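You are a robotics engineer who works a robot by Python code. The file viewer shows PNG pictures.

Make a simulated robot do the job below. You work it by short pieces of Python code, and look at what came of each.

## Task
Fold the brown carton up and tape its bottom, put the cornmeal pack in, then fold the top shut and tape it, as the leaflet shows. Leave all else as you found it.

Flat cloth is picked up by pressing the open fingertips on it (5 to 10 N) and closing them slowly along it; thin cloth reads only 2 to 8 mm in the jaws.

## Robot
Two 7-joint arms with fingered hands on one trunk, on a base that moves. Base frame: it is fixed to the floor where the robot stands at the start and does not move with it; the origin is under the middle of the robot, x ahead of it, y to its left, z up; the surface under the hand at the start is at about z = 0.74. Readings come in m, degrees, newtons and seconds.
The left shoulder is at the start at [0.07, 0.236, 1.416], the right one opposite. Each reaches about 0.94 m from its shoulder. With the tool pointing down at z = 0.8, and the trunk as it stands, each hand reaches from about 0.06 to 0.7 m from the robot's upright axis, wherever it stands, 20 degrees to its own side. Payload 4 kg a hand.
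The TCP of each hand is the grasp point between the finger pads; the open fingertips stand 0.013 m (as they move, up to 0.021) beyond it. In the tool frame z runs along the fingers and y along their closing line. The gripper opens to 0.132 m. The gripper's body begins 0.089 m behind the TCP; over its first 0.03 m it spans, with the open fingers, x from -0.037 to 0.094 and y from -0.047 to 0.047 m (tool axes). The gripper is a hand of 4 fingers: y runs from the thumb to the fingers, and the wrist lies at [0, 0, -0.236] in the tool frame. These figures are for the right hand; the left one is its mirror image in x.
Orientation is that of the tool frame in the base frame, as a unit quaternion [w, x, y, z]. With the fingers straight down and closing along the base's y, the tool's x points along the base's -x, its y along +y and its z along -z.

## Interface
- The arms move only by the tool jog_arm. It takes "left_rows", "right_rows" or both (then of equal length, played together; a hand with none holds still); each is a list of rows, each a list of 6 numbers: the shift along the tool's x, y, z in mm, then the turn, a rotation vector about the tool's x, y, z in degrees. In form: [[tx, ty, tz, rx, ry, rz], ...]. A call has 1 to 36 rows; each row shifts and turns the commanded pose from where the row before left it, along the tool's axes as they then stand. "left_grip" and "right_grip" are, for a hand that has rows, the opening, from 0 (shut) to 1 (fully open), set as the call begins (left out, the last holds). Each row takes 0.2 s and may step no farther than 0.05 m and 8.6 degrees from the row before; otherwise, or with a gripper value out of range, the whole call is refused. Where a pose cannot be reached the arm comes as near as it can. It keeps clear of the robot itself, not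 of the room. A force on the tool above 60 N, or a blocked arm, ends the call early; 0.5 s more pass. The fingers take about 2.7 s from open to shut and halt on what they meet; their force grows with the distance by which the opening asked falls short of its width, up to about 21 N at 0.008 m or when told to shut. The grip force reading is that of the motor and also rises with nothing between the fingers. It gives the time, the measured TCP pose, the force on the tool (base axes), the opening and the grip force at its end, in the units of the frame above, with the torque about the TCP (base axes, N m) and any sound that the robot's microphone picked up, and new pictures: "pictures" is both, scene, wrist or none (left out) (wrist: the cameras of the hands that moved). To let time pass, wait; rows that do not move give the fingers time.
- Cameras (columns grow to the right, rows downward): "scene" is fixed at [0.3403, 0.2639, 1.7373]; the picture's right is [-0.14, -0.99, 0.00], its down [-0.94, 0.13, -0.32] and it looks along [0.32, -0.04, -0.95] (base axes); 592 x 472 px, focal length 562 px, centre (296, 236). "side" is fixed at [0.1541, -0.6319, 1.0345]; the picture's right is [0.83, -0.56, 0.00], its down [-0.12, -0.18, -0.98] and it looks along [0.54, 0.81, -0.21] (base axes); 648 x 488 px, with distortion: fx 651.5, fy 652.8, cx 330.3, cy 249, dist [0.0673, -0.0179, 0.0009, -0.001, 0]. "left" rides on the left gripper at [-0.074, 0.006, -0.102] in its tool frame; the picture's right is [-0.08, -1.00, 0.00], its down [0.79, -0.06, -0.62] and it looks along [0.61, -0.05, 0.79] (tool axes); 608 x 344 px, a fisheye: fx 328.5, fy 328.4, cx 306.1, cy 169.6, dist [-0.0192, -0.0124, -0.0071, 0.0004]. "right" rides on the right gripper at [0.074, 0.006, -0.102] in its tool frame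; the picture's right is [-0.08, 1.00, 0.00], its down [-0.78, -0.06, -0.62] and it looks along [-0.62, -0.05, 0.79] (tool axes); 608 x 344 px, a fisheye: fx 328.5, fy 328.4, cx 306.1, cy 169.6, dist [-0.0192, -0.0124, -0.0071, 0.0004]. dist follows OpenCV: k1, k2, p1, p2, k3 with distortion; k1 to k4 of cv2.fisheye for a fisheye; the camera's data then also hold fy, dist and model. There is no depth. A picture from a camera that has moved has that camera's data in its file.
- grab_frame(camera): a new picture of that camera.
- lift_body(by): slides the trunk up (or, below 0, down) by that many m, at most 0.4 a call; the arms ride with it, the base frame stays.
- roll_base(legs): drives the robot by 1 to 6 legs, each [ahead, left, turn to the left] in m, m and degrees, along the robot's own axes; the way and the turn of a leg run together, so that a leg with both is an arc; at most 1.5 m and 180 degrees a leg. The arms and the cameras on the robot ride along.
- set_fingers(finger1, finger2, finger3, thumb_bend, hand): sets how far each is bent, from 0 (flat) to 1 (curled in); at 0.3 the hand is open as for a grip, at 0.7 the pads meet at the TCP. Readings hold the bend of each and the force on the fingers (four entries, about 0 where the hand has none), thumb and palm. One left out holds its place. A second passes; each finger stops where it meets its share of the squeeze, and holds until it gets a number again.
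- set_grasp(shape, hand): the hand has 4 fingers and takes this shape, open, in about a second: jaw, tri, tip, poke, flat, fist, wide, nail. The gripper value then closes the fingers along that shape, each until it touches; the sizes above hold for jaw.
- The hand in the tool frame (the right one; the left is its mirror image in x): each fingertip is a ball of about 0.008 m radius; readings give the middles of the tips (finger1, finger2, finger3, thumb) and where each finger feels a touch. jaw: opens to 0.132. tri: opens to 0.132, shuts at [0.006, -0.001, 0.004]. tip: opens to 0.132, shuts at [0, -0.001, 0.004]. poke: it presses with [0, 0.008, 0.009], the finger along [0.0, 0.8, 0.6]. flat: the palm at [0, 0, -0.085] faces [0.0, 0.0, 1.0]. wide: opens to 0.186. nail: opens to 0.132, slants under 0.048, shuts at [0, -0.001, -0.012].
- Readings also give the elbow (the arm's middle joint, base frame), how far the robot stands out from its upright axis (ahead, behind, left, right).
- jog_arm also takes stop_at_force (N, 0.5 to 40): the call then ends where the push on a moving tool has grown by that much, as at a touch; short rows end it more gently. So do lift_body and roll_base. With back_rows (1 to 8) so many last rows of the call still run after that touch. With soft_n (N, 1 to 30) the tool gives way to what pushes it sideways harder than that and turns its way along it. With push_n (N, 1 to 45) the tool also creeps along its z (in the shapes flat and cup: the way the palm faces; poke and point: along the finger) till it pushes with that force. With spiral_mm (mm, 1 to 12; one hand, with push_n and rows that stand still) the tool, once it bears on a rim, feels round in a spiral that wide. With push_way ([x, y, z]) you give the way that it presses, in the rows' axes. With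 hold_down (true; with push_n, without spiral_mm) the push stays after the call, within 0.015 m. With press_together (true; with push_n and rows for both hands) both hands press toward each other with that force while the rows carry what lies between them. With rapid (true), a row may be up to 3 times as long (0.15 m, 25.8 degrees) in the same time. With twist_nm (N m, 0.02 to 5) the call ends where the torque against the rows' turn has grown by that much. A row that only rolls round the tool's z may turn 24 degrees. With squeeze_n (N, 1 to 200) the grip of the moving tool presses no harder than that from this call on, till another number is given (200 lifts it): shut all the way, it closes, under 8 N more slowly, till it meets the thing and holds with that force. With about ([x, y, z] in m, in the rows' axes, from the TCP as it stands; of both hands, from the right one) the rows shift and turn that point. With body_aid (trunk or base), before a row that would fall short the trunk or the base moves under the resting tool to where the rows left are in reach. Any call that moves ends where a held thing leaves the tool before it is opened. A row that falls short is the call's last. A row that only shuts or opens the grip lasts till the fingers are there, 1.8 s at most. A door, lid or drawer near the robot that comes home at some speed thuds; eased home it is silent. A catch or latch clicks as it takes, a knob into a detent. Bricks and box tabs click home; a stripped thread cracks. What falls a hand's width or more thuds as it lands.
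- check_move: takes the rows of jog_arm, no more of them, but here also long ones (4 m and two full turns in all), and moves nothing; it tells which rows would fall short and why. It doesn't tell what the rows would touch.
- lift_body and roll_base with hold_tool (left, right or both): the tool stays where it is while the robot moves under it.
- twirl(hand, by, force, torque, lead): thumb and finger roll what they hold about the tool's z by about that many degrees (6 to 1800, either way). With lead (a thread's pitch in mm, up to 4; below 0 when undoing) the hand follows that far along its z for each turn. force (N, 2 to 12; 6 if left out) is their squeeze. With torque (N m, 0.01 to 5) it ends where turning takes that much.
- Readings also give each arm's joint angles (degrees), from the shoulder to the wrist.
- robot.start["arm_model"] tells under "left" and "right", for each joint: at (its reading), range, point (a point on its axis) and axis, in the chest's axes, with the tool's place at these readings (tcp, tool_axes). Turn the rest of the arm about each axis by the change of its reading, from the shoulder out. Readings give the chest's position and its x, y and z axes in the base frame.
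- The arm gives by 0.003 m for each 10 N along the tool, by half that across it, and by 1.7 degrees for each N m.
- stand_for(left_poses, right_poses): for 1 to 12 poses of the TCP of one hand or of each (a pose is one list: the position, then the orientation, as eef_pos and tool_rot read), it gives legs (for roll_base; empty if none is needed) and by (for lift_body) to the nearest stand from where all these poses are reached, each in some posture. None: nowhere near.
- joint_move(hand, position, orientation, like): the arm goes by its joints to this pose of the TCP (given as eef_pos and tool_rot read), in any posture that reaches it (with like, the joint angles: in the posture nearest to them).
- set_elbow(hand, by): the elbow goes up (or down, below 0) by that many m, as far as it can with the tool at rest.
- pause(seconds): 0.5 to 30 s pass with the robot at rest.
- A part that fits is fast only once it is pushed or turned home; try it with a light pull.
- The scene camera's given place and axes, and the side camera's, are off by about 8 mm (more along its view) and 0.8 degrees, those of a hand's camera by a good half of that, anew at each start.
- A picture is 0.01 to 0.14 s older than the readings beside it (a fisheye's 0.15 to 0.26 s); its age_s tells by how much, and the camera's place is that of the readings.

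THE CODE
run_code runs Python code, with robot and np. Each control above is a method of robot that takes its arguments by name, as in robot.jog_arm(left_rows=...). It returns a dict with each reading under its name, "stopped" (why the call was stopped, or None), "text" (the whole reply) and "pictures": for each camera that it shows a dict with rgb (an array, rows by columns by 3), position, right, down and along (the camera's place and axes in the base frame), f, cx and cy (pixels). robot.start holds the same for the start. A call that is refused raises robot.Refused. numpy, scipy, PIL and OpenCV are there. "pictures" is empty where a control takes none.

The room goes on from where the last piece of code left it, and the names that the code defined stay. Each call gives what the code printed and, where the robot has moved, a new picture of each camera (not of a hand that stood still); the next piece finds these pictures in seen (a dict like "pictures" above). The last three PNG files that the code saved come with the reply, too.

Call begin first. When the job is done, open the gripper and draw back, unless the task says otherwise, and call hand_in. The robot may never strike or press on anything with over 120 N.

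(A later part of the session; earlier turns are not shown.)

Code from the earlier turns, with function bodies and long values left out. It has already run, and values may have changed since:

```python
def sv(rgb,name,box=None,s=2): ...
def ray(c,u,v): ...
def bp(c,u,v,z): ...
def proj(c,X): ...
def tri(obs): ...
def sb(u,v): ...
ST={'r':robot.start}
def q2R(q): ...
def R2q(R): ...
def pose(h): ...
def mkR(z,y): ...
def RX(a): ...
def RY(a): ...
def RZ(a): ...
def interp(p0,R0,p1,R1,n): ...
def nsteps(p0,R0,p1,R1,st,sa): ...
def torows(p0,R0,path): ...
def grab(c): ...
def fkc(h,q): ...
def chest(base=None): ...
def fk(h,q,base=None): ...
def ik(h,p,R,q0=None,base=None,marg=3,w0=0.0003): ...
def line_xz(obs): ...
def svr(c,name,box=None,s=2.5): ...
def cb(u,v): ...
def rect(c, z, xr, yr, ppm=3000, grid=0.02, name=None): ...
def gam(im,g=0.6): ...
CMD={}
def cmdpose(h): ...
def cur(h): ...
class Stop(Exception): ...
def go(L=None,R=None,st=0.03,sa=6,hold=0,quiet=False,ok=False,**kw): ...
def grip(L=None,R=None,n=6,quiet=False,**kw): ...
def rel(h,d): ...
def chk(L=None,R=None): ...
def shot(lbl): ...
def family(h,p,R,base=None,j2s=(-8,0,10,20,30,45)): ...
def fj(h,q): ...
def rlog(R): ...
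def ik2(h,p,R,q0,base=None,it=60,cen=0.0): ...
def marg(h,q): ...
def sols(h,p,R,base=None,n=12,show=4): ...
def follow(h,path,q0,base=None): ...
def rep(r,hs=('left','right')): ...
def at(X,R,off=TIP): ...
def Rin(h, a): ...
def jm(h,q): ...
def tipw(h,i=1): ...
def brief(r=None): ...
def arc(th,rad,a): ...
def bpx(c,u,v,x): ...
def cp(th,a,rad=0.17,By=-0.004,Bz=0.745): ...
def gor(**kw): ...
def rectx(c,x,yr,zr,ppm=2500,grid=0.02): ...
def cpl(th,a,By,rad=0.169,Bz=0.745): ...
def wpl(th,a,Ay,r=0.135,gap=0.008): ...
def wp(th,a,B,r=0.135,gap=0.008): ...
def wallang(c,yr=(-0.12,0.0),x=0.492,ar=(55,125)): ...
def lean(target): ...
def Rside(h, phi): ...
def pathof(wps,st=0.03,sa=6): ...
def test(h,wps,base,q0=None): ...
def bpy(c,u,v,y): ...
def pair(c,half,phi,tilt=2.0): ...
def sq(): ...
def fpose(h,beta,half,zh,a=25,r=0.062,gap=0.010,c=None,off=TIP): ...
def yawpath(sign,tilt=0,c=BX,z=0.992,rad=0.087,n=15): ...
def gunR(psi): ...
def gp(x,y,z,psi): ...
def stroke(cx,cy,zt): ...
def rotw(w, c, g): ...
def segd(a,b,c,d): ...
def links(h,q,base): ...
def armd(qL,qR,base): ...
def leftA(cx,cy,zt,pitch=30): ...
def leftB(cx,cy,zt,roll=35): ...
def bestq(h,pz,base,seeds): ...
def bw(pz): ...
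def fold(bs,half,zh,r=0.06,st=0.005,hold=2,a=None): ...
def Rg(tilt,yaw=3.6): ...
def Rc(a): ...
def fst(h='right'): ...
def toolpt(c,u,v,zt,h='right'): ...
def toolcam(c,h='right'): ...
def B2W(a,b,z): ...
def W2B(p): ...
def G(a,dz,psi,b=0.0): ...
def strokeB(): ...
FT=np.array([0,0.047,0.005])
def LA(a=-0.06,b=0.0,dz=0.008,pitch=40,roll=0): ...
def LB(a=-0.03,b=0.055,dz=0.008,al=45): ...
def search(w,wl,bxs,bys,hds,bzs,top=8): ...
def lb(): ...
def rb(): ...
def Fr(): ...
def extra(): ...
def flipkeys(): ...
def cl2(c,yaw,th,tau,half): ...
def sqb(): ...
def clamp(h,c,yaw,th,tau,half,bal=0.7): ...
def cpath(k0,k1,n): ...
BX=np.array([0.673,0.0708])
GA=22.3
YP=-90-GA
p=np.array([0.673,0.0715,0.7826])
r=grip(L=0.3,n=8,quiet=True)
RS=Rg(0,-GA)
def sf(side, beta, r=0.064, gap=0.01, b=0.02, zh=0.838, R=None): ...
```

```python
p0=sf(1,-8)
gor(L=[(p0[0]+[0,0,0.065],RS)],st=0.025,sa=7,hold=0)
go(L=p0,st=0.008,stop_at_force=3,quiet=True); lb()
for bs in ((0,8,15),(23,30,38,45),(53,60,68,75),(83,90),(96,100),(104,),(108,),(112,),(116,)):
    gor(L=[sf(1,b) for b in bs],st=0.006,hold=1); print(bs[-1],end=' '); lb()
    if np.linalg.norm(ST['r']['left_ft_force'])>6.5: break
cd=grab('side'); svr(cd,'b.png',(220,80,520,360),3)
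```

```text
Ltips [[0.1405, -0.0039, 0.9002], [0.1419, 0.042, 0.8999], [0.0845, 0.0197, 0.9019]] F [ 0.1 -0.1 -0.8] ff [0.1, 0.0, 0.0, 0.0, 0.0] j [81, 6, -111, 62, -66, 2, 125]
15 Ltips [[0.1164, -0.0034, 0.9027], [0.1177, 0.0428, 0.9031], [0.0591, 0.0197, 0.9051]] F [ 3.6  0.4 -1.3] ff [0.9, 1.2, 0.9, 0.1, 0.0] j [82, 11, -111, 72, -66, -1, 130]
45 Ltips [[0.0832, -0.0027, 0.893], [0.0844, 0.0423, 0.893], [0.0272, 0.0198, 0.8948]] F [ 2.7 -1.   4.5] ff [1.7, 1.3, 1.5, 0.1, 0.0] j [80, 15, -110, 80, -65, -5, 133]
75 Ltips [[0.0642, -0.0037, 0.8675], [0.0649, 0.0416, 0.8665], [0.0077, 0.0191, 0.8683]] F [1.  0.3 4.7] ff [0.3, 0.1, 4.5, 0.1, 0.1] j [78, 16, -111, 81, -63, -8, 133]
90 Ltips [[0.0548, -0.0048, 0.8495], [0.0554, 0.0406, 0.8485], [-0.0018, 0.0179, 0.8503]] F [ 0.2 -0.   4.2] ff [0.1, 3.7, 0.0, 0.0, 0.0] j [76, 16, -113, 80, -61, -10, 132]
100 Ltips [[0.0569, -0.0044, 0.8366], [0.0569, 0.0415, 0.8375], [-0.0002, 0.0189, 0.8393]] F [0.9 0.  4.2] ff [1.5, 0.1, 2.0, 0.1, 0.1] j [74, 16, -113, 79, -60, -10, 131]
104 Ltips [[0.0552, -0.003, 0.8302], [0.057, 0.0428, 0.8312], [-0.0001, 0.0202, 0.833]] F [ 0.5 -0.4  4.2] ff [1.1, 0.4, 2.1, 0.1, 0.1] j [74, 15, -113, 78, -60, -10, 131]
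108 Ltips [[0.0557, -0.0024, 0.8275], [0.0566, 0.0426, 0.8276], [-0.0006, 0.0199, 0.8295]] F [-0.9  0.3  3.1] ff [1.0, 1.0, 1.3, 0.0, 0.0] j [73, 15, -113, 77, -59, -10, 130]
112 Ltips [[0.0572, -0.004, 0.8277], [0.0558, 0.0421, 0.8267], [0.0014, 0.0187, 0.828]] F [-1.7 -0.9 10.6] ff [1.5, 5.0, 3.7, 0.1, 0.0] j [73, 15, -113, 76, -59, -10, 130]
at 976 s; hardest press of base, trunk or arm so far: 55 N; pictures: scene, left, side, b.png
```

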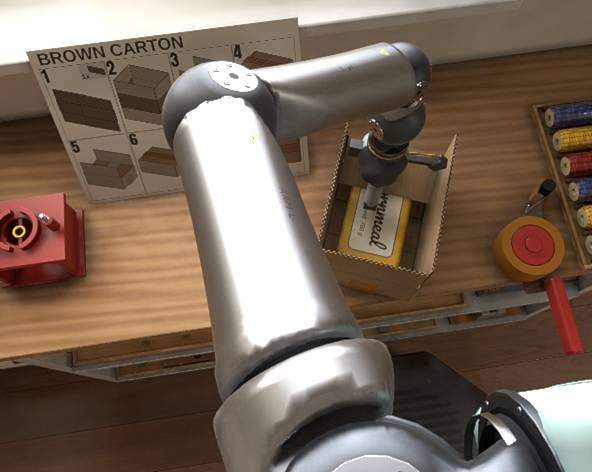

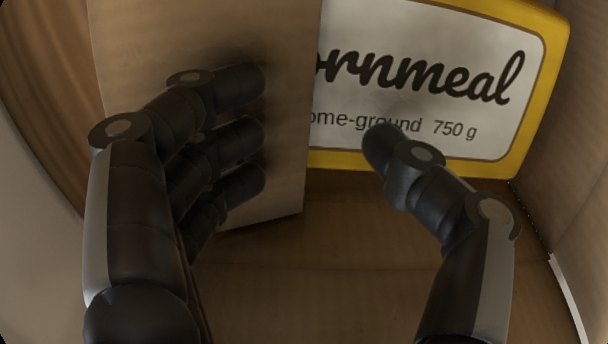

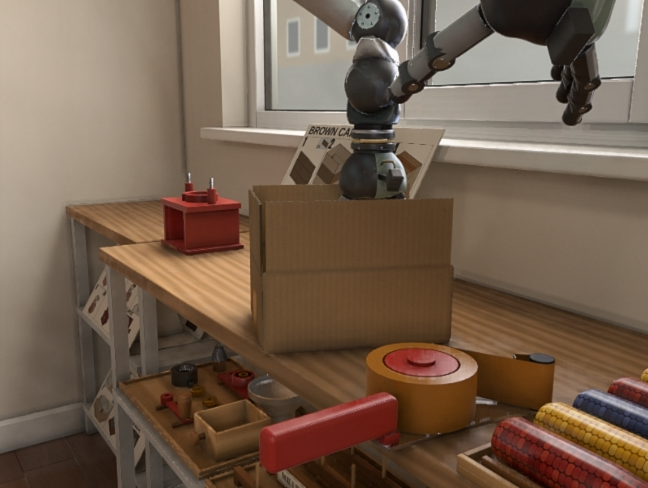

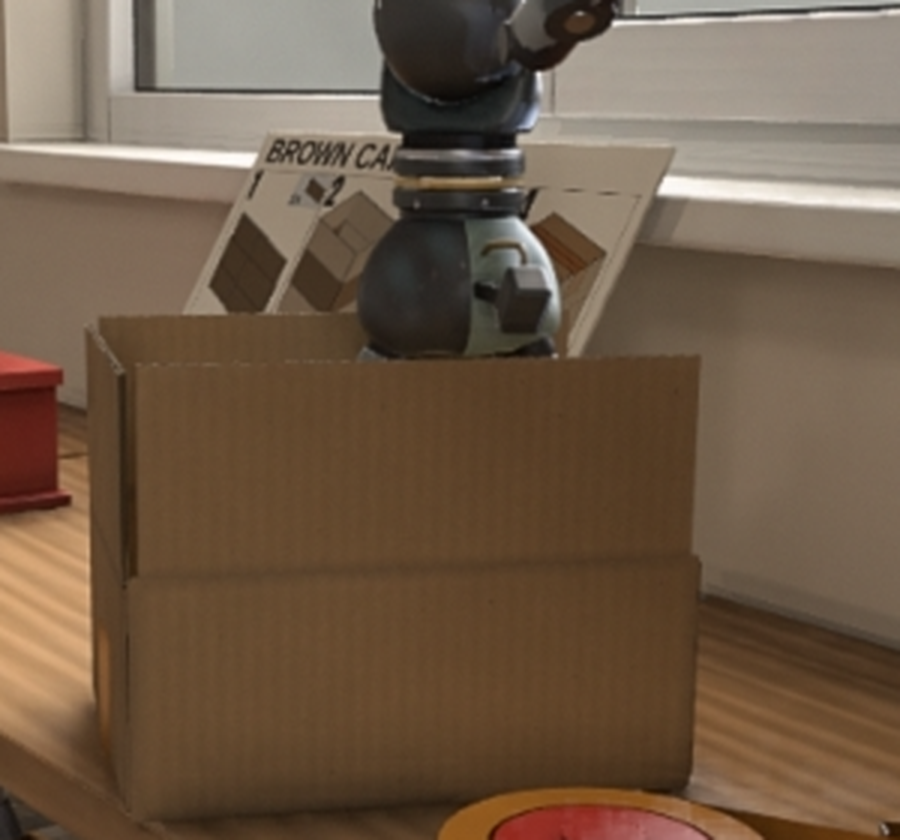

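```python
robot.pause(seconds=2)
gor(L=[rel('left',[0,0,0.03]),(B2W(0.0,0.02,0.98),RS)],st=0.012,hold=0)
gor(L=[(B2W(-0.08,0.16,0.99),RS)],st=0.03,hold=1); lb()
cs=grab('scene'); rect(cs,0.927,(0.48,0.86),(-0.10,0.24),2700,0.02,'a.png')
cd=grab('side'); svr(cd,'b.png',(220,80,520,360),3)
```

```text
Ltips [[-0.0553, 0.1355, 0.9869], [-0.0548, 0.1821, 0.9869], [-0.1116, 0.1585, 0.9886]] F [ 0.1 -0.2 -0.4] ff [0.0, 0.0, 0.0, 0.0, 0.1] j [92, 50, -110, 113, -72, -7, 130]
at 983 s; hardest press of base, trunk or arm so far: 55 N; pictures: scene, left, side, a.png, b.png
```

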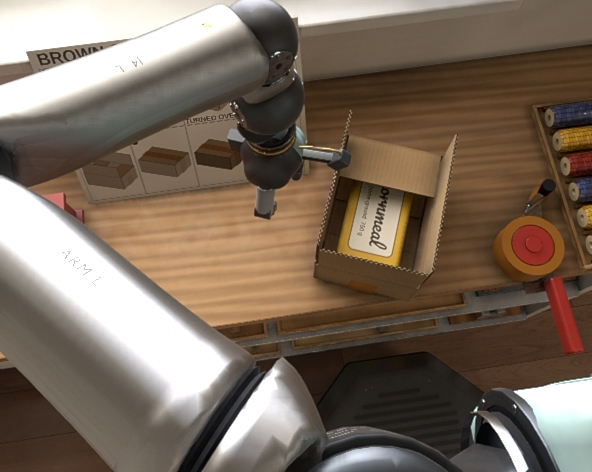

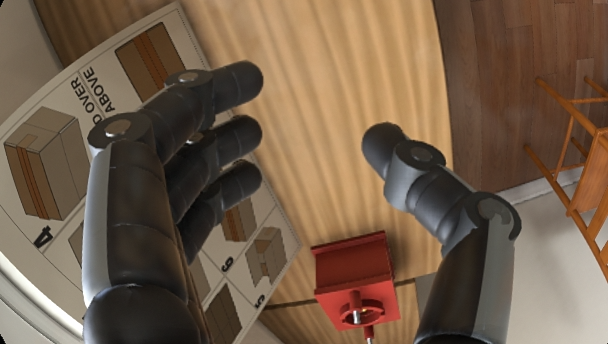

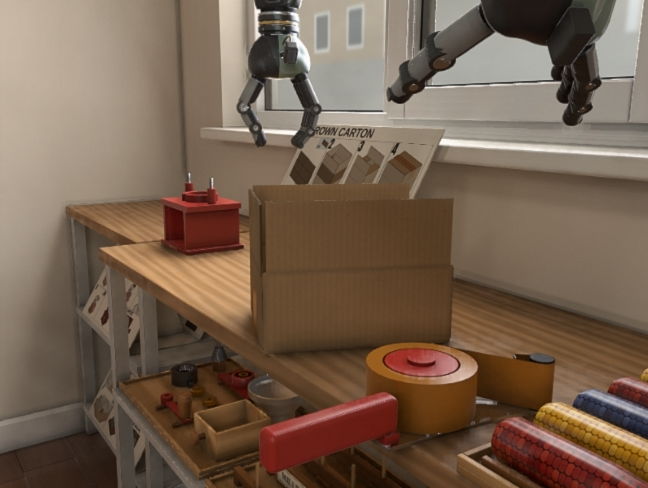

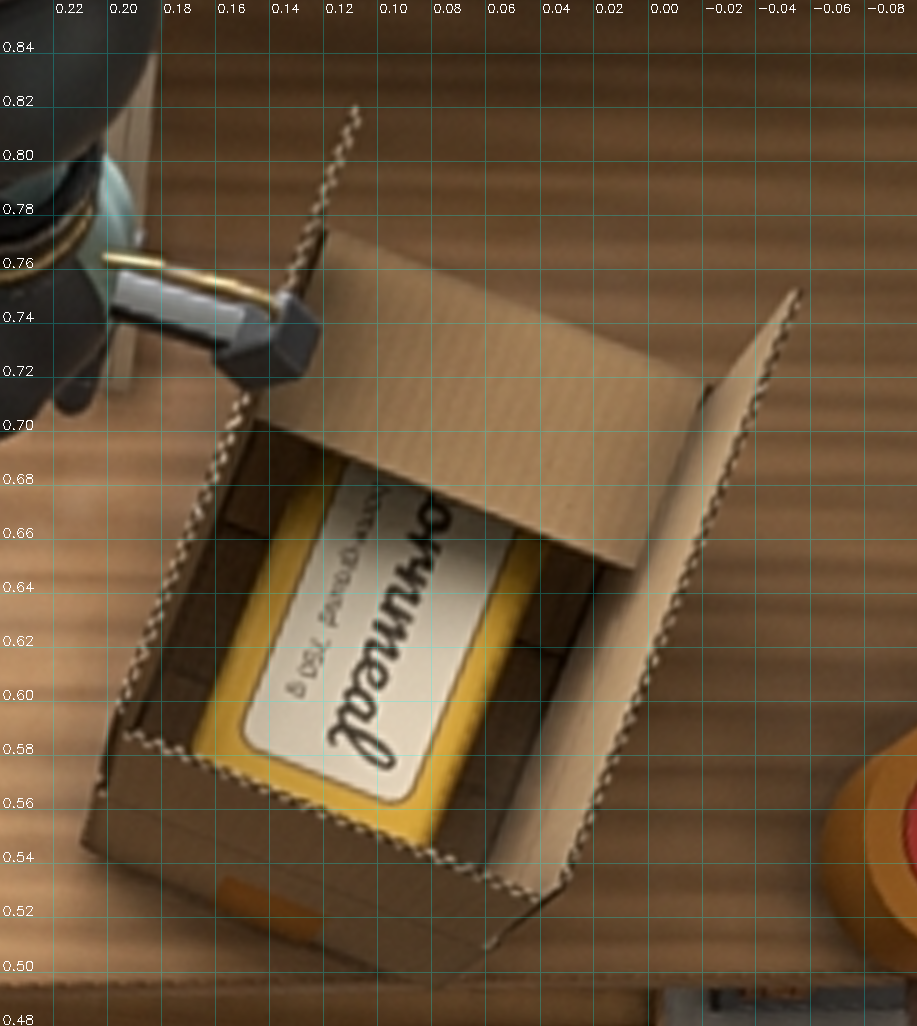

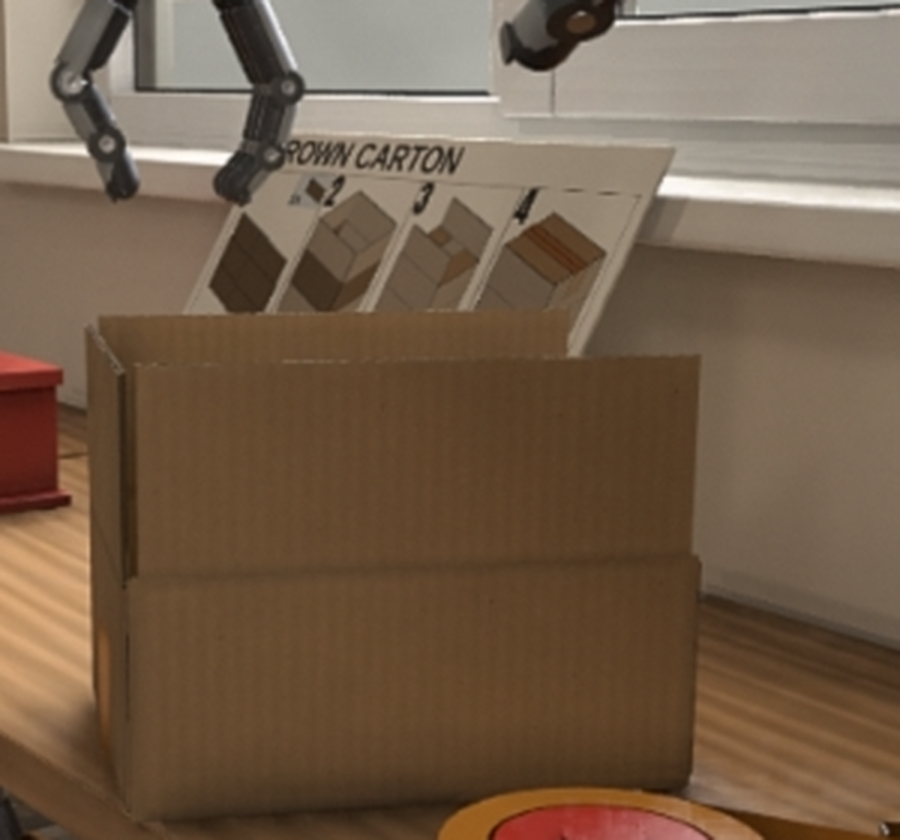

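```python
def sfn(beta):
    off=-0.0145*(1-np.clip(beta/30,0,1)*0.8)
    r_=0.064-0.005*np.clip((beta-30)/45,0,1)
    p,R=sf(-1,beta,r=r_); return (p+RZ(-GA)@np.array([off,0,0]),R)
p0=sfn(-8)
gor(L=[(p0[0]+[0,0,0.075],RS)],st=0.025,sa=7,hold=0)
go(L=p0,st=0.008,stop_at_force=3,quiet=True); lb()
for bs in ((0,8,15),(23,30,38,45),(53,60,68,75),(83,90),(96,100),(104,),(108,),(111,),(114,)):
    gor(L=[sfn(b) for b in bs],st=0.006,hold=1); print(bs[-1],end=' '); lb()
    if np.linalg.norm(ST['r']['left_ft_force'])>7: break
cd=grab('side'); svr(cd,'b.png',(220,80,520,360),3)
```

```text
Ltips [[-0.1001, -0.0035, 0.898], [-0.0996, 0.0431, 0.898], [-0.1565, 0.0195, 0.8998]] F [0.9 0.  0.6] ff [0.1, 0.0, 0.1, 0.0, 0.0] j [80, 32, -117, 118, -65, -22, 151]
15 Ltips [[-0.0688, -0.0045, 0.9002], [-0.0683, 0.0421, 0.9002], [-0.1278, 0.019, 0.9014]] F [-3.7  0.1  0.1] ff [0.0, 0.0, 0.0, 0.1, 3.1] j [81, 30, -116, 113, -65, -19, 149]
45 Ltips [[-0.0299, -0.0051, 0.8904], [-0.0293, 0.0415, 0.8903], [-0.0861, 0.0184, 0.8928]] F [-3.6  0.7  5.6] ff [0.0, 0.1, 0.0, 0.0, 5.3] j [80, 26, -114, 104, -64, -15, 144]
75 Ltips [[-0.0138, -0.0052, 0.8642], [-0.0133, 0.0414, 0.864], [-0.0696, 0.0182, 0.8659]] F [ 0.4 -0.4  7.1] ff [0.0, 0.1, 0.0, 0.0, 6.4] j [77, 24, -115, 98, -62, -15, 140]
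at 995 s; hardest press of base, trunk or arm so far: 55 N; pictures: scene, left, side, b.png
```

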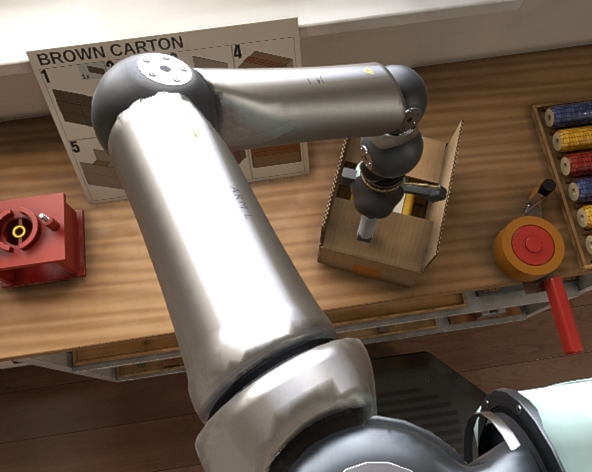

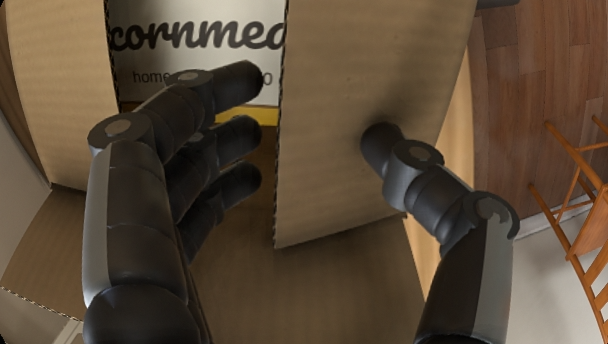

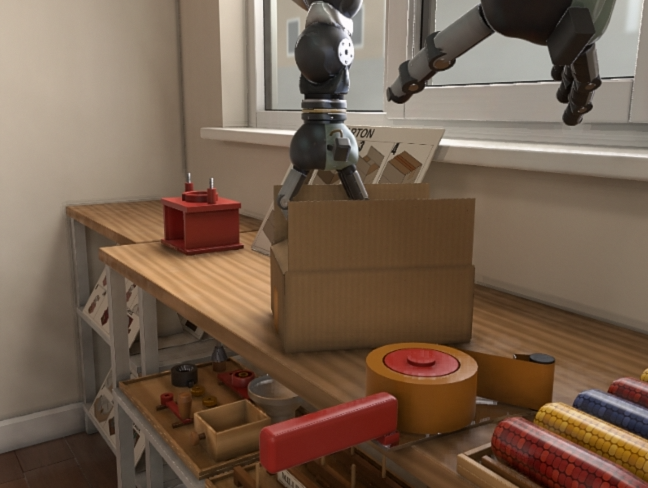

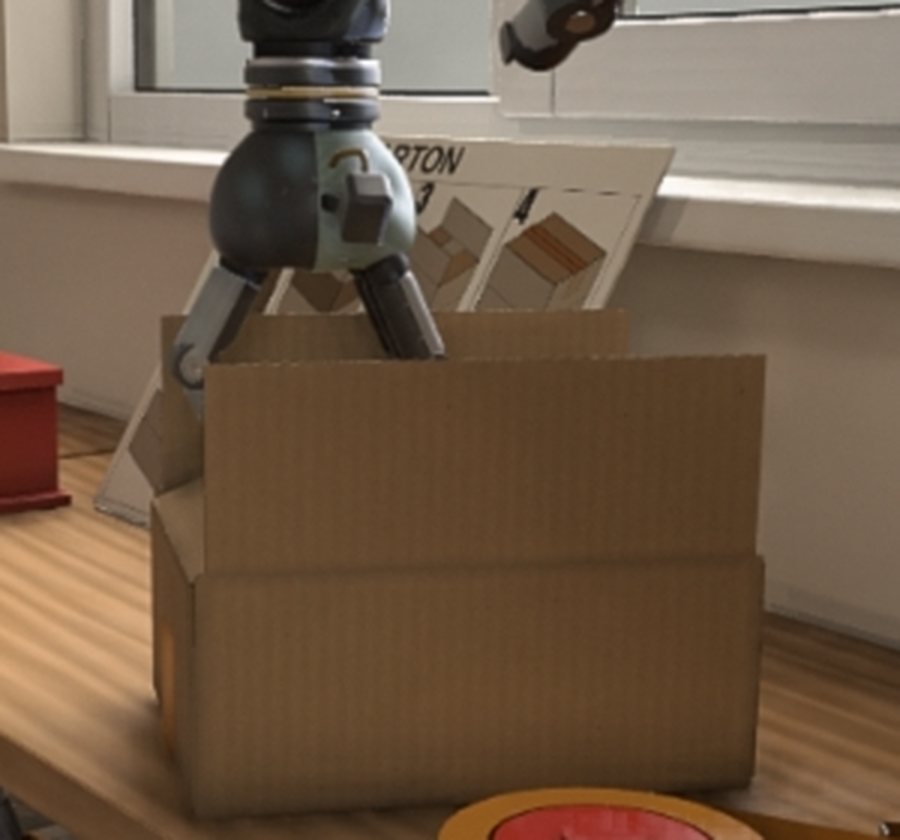

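```python
def sfn2(beta):
    p,R=sf(-1,beta,r=0.06); return (p+RZ(-GA)@np.array([0.0115,0,0]),R)
for bs in ((70,),(76,83,90),(96,100),(104,),(108,),(111,),(114,)):
    gor(L=[sfn2(b) for b in bs],st=0.005,hold=1); print(bs[-1],end=' '); lb()
    if np.linalg.norm(ST['r']['left_ft_force'])>8: break
robot.pause(seconds=2)
gor(L=[rel('left',[0,0,0.03]),(B2W(0.0,0.02,0.98),RS)],st=0.012,hold=0)
gor(L=[(B2W(-0.08,0.22,0.99),Rg(0,-60))],st=0.03,hold=1); lb()
cs=grab('scene'); rect(cs,0.927,(0.50,0.88),(-0.10,0.24),2700,0.02,'a.png')
cd=grab('side'); svr(cd,'b.png',(220,80,520,360),3)
```

```text
70 Ltips [[-0.0036, -0.0035, 0.8661], [-0.003, 0.0431, 0.866], [-0.0625, 0.0196, 0.8672]] F [-4.2  0.   3.5] ff [0.0, 0.0, 0.0, 0.0, 4.3] j [78, 23, -114, 96, -62, -14, 140]
90 Ltips [[0.0083, -0.0042, 0.8508], [0.0088, 0.0424, 0.8506], [-0.0457, 0.0189, 0.8526]] F [-0.6 -0.3  3.6] ff [0.0, 0.1, 0.0, 0.1, 3.4] j [76, 20, -116, 91, -60, -13, 138]
100 Ltips [[0.0068, -0.0045, 0.8375], [0.0074, 0.0421, 0.8373], [-0.0488, 0.0188, 0.8391]] F [2.2 0.4 4. ] ff [0.0, 0.0, 0.1, 0.0, 3.6] j [75, 20, -116, 90, -58, -14, 137]
104 Ltips [[0.0063, -0.0051, 0.8335], [0.0069, 0.0415, 0.8333], [-0.0526, 0.0178, 0.8341]] F [1.8 1.3 3.9] ff [0.0, 0.0, 0.1, 0.1, 3.9] j [75, 20, -116, 89, -58, -14, 136]
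108 Ltips [[0.0076, -0.0035, 0.8307], [0.0081, 0.0431, 0.8306], [-0.0518, 0.0204, 0.8324]] F [0.5 0.1 3.6] ff [0.1, 0.0, 0.0, 0.0, 2.9] j [74, 20, -116, 88, -58, -14, 136]
111 Ltips [[0.0086, -0.0035, 0.8258], [0.0091, 0.0431, 0.8258], [-0.048, 0.0202, 0.8285]] F [-0.1  0.1  5. ] ff [0.0, 0.1, 0.0, 0.0, 4.6] j [74, 20, -116, 88, -58, -14, 135]
114 Ltips [[0.0066, -0.0042, 0.8256], [0.0069, 0.0424, 0.8256], [-0.0475, 0.0184, 0.8278]] F [ 0.5  0.1 13.6] ff [0.1, 0.0, 0.0, 0.2, 12.5] j [74, 20, -116, 88, -58, -14, 135]
Ltips [[-0.074, 0.1809, 0.9834], [-0.045, 0.2175, 0.9834], [-0.1054, 0.2337, 0.9849]] F [-0.2  0.3  0.2] ff [0.1, 0.1, 0.0, 0.0, 0.0] j [96, 53, -119, 107, -66, -3, 83]
at 1010 s; hardest press of base, trunk or arm so far: 55 N; pictures: scene, left, side, a.png, b.png
```

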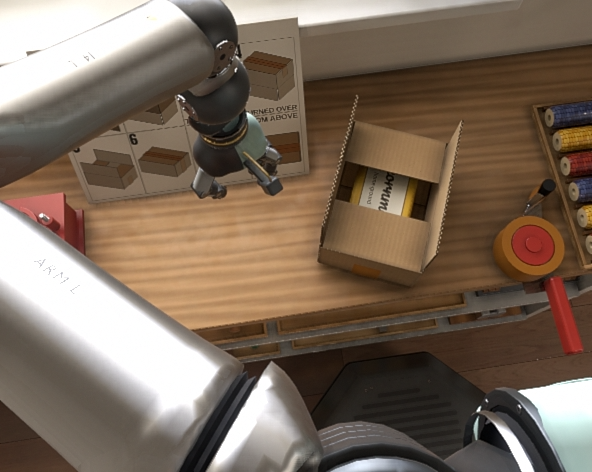

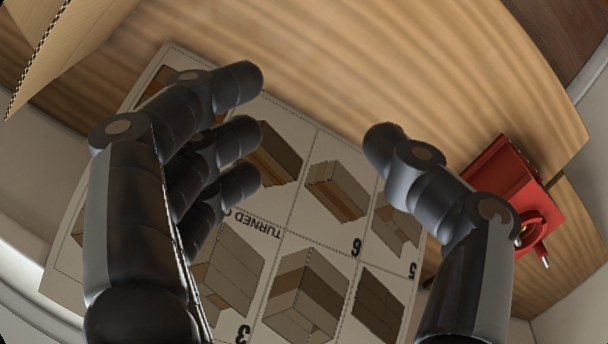

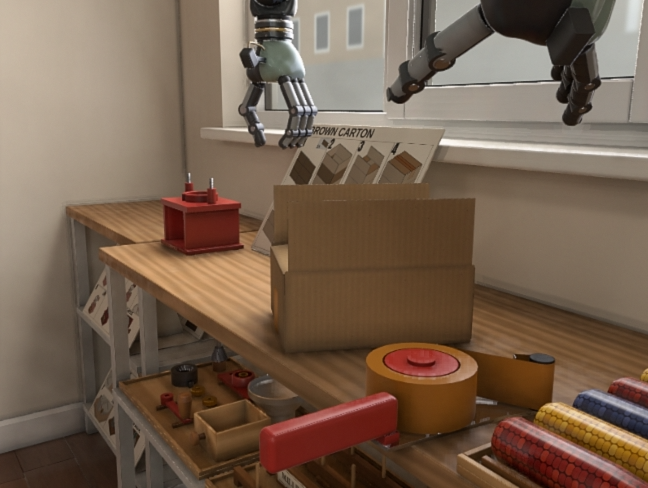

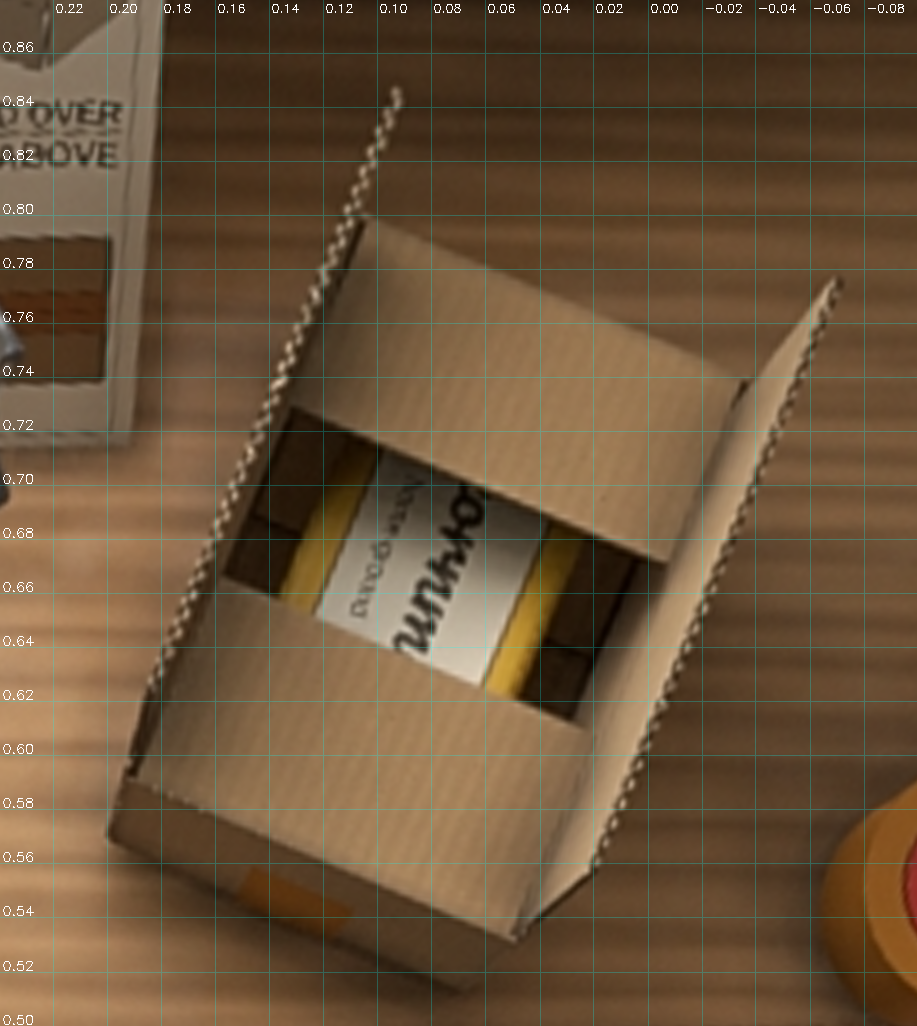

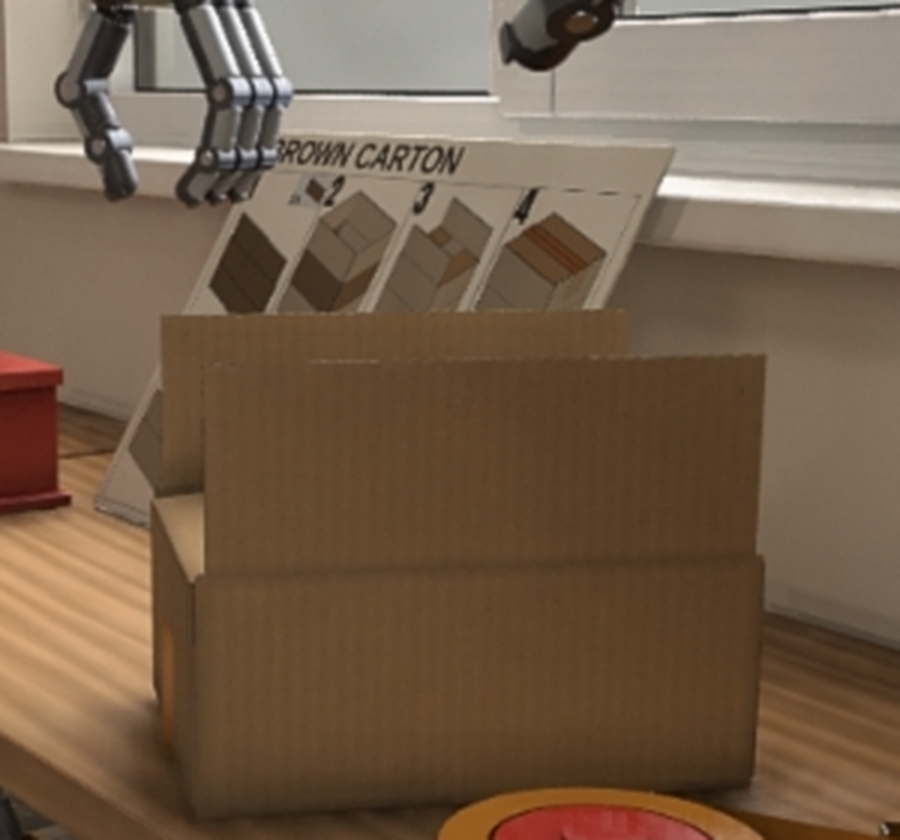

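```python
BX=np.array([0.685,0.061]); GA=22.5
r=robot.roll_base(legs=[[0,0.05,0]]); CMD.clear(); rep(r,[]); print(r['robot x, y, heading'],r['chest position'])
def vp(h,a,z,b=0.0865,al=12):
    s=1 if h=='right' else -1
    return (B2W(a,-s*b,z),RZ(-GA)@Rin(h,al))
for h in ('left','right'):
    Q=test(h,[cur(h),vp(h,-0.02,1.0,0.12),vp(h,-0.02,0.98),vp(h,-0.02,0.905),vp(h,-0.036,0.905)],None); print(Q[-1].round(0))
    Q=test(h,[vp(h,-0.036,0.98)]+[bw(fpose(h,b,0.0865,0.842,35-10*min(max(b,0),90)/90,0.06,off=FT)) for b in (-10,20,50,90)],None,Q[-1]); print(Q[-1].round(0))
```

```text
[0.2024, 0.0466, 0.1] [0.2065, 0.0514, 1.4067]
left err 0.0000 min [  77.   28. -116.   87.  -68.   -4.   36.] max [  95.   53. -107.  106.  -59.    8.   82.] marg 13
[  77.   30. -107.   91.  -60.   -2.   37.]
left err 0.0000 min [  64.   24. -104.   58.  -66.    1.    9.] max [ 84.  35. -99.  99. -55.  32.  42.] marg 15
[ 64.  24. -99.  66. -55.  10.  18.]
right err 0.0000 min [  41.   31. -104.  107.  -70.  -25.   92.] max [ 80.  93. -69. 127. -14.  17. 139.] marg 11
[  70.   31. -103.  109.  -60.  -25.   93.]
right err 0.0000 min [  49.   32. -100.   97.  -68.  -24.   54.] max [ 78.  57. -88. 118. -25. -14. 104.] marg 13
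[ 49.  38. -88.  97. -41. -24.  61.]
at 1011 s; hardest press of base, trunk or arm so far: 55 N; pictures: scene, right, left, side
```

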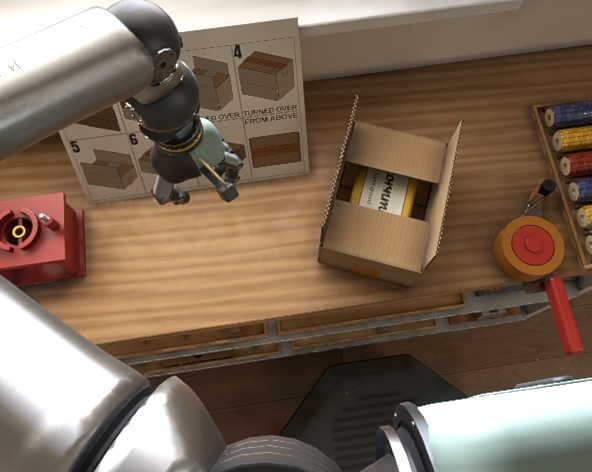

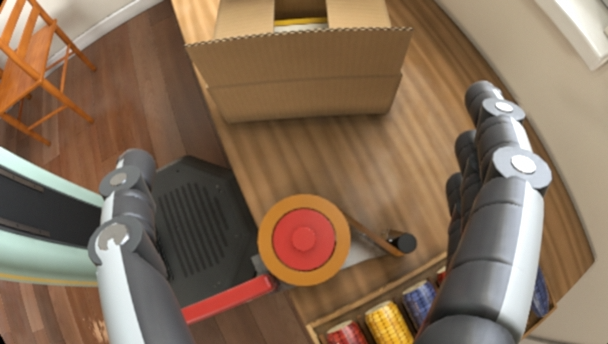

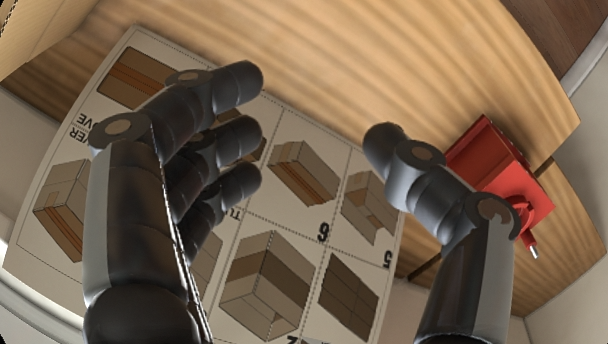

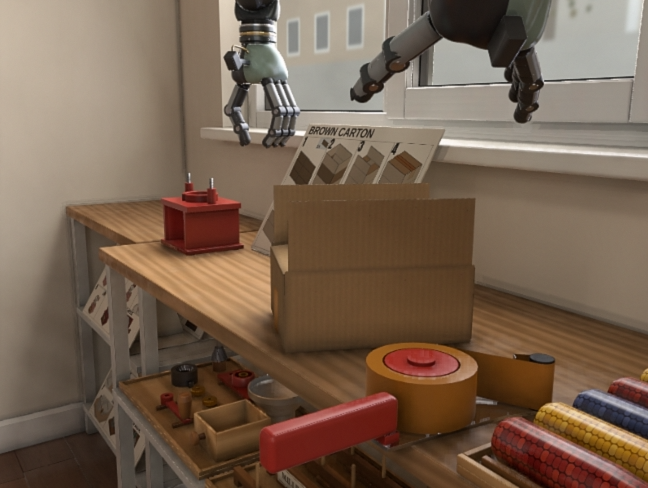

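```python
grip(L=0.3,R=0.3,n=8,quiet=True)
def vv(a,z,b=0.0865,al=7): return dict(L=vp('left',a,z,b,al),R=vp('right',a,z,b,al))
gor(**vv(-0.01,1.0,0.12),st=0.03,sa=7,hold=0)
gor(**vv(-0.01,0.96),st=0.02,hold=0)
go(**vv(-0.01,0.908),st=0.008,stop_at_force=3,quiet=True); sqb()
grip(L=0.0,R=0.0,n=8,quiet=True,squeeze_n=10); sqb(); print(ST['r']['left_grip_width'],ST['r']['right_grip_width'])
gor(**vv(-0.029,0.908),st=0.003,hold=2); sqb()
gor(**vv(-0.0275,0.908),st=0.003,hold=1); sqb()
grip(L=0.3,R=0.3,n=6,quiet=True,squeeze_n=200); sqb()
gor(**vv(-0.0275,0.97),st=0.015,hold=0)
gor(**vv(-0.0275,0.97,0.17,35),st=0.025,hold=0)
grip(L=0.6,R=0.6,n=6,quiet=True); fst('left'); fst('right')
cs=grab('scene'); rect(cs,0.927,(0.50,0.88),(-0.10,0.24),2700,0.02,'a.png')
```

```text
FL [ 0.4 -0.1 -0.7] FR [-0.2  0.5  0.1] ff [0.0, 0.0, 0.0, 0.1, 0.0] [0.0, 0.1, 0.0, 0.0, 0.0] j [86, 23, -119, 90, -54, 1, 44] [77, 26, -108, 104, -63, -18, 98]
FL [ 0.3 -1.3  0.4] FR [-0.3 -0.5  0.1] ff [3.5, 2.6, 3.3, 0.0, 8.2] [2.2, 2.4, 2.5, 0.0, 7.8] j [86, 23, -119, 90, -54, 1, 44] [77, 26, -108, 104, -63, -18, 98]
0.0007 0.0019
FL [ 0.8 -1.1 -0.2] FR [ 1.8  1.5 -0.3] ff [3.7, 2.7, 3.3, 0.0, 8.7] [2.5, 3.0, 3.0, 0.0, 7.6] j [86, 25, -119, 94, -54, -1, 45] [76, 26, -108, 107, -63, -20, 100]
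FL [-1.5 -0.9 -0.2] FR [ 1.2 -0.   0.8] ff [3.8, 2.7, 3.2, 0.1, 8.8] [2.4, 2.7, 2.9, 0.0, 7.8] j [86, 25, -119, 94, -54, -1, 45] [76, 25, -108, 106, -63, -20, 100]
FL [ 0.1  0.3 -0.1] FR [ 0.8 -0.5  0.2] ff [0.1, 0.1, 0.1, 0.0, 0.1] [0.0, 0.1, 0.0, 0.1, 0.1] j [86, 25, -119, 94, -54, -1, 45] [76, 25, -108, 106, -63, -20, 100]
bend [0.46, 0.46, 0.46, 0.47] ff [0.0, 0.0, 0.0, 0.0, 0.1, 0.1] F [-0.1, 0.1, 0.3] T [-0.02, -0.01, -0.02] touch None tips [[-0.023, 0.047, 0.006], [-0.0, 0.047, 0.004], [0.024, 0.048, 0.006], [0.0, -0.05, 0.003]]
bend [0.46, 0.46, 0.46, 0.47] ff [0.0, 0.1, 0.0, 0.0, 0.1, 0.0] F [-0.6, 0.2, 0.0] T [0.0, 0.01, -0.01] touch None tips [[0.024, 0.047, 0.004], [-0.0, 0.046, 0.005], [-0.024, 0.048, 0.005], [-0.0, -0.048, 0.003]]
at 1037 s; hardest press of base, trunk or arm so far: 55 N; pictures: scene, right, left, side, a.png
```

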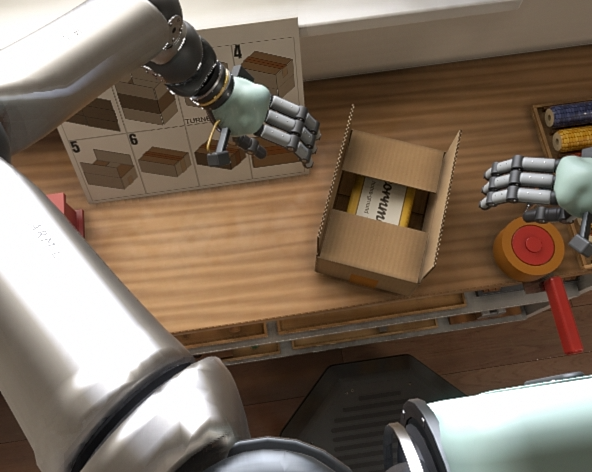

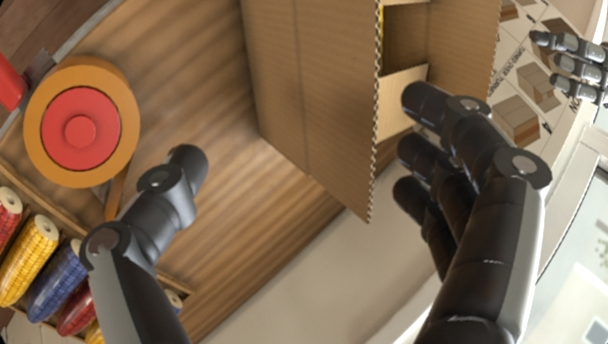

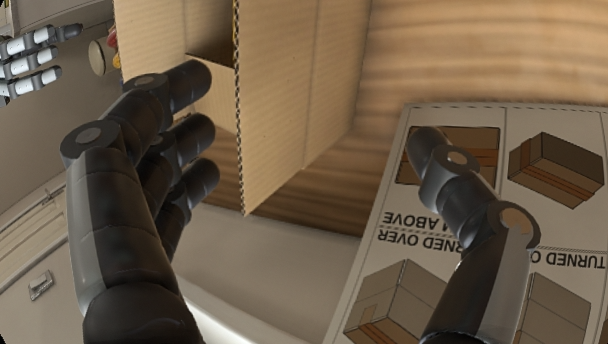

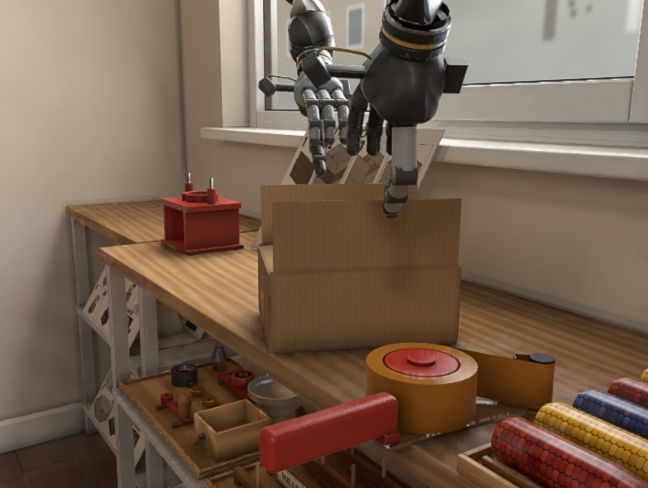

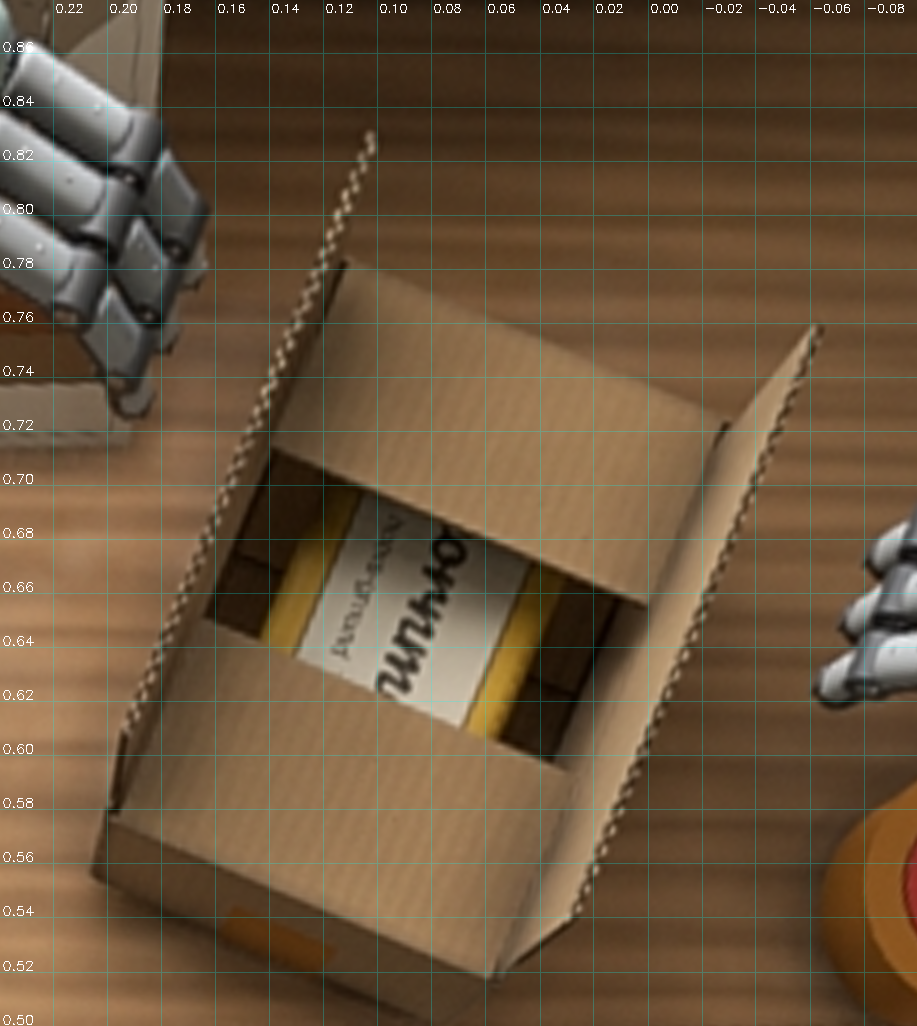

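```python
BX=np.array([0.6688,0.0693]); GA=22.4
alf=lambda b: 35-8*min(max(b,0),90)/90
def fl(bs,r=0.062,zh=0.842): return dict(L=[bw(fpose('left',b,0.0875,zh,alf(b),r,off=FT)) for b in bs],R=[bw(fpose('right',b,0.0875,zh,alf(b),r,off=FT)) for b in bs])
def tb():
    r=ST['r']; print('tipL',W2B(tipw('left',1)).round(4),'tipR',W2B(tipw('right',1)).round(4),'FL',(RZ(GA)@r['left_ft_force']).round(1),'FR',(RZ(GA)@r['right_ft_force']).round(1))
f0=fl([-12])
gor(L=(f0['L'][0][0]+[0,0,0.04],f0['L'][0][1]),R=(f0['R'][0][0]+[0,0,0.04],f0['R'][0][1]),st=0.02)
go(**f0,st=0.008,stop_at_force=3,quiet=True); tb()
for bs in ((-4,4,12,20),(28,36,44),(52,60,68),(74,80),(85,),(88,),(91,)):
    gor(**fl(bs),st=0.006,hold=1); print(bs[-1],end=' '); tb()
    if max(np.linalg.norm(ST['r'][h+'_ft_force']) for h in ('left','right'))>14: break
cd=grab('side'); svr(cd,'b.png',(220,120,520,380),3.5)
cs=grab('scene'); svr(cs,'a.png',(290,70,490,310),4.5)
```

```text
tipL [0.     0.1093 0.8996] tipR [-0.0001 -0.1076  0.8989] FL [ 0.9 -0.6  0.4] FR [-0.5  0.2  0.3]
20 tipL [-0.0003  0.0801  0.9023] tipR [-0.0002 -0.0774  0.9015] FL [1.  6.3 0.8] FR [-0.5 -7.   0.8]
44 tipL [-0.0011  0.0521  0.8946] tipR [ 0.0016 -0.0492  0.8969] FL [0.1 6.8 1.6] FR [ 0.1 -4.3  5.1]
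68 tipL [-0.0017  0.034   0.877 ] tipR [ 0.0001 -0.0312  0.8764] FL [-0.   2.9  3.5] FR [-0.7 -2.8  3.7]
80 tipL [-0.0016  0.0274  0.8665] tipR [ 0.0006 -0.0259  0.8637] FL [0.9 2.3 4. ] FR [ 0.  -2.9  3.1]
85 tipL [-0.0018  0.0267  0.8615] tipR [ 0.0014 -0.023   0.8603] FL [-0.5  2.6  4.5] FR [ 1.  -1.6  3.9]
88 tipL [0.0006 0.0251 0.8566] tipR [ 0.0007 -0.0227  0.857 ] FL [-0.4  0.9  3.9] FR [-0.1 -2.   3.7]
91 tipL [0.0005 0.0234 0.853 ] tipR [ 0.0012 -0.0225  0.8543] FL [0.1 1.4 4.1] FR [-0.5 -1.3  2.7]
at 1050 s; hardest press of base, trunk or arm so far: 55 N; pictures: scene, right, left, side, b.png, a.png
```

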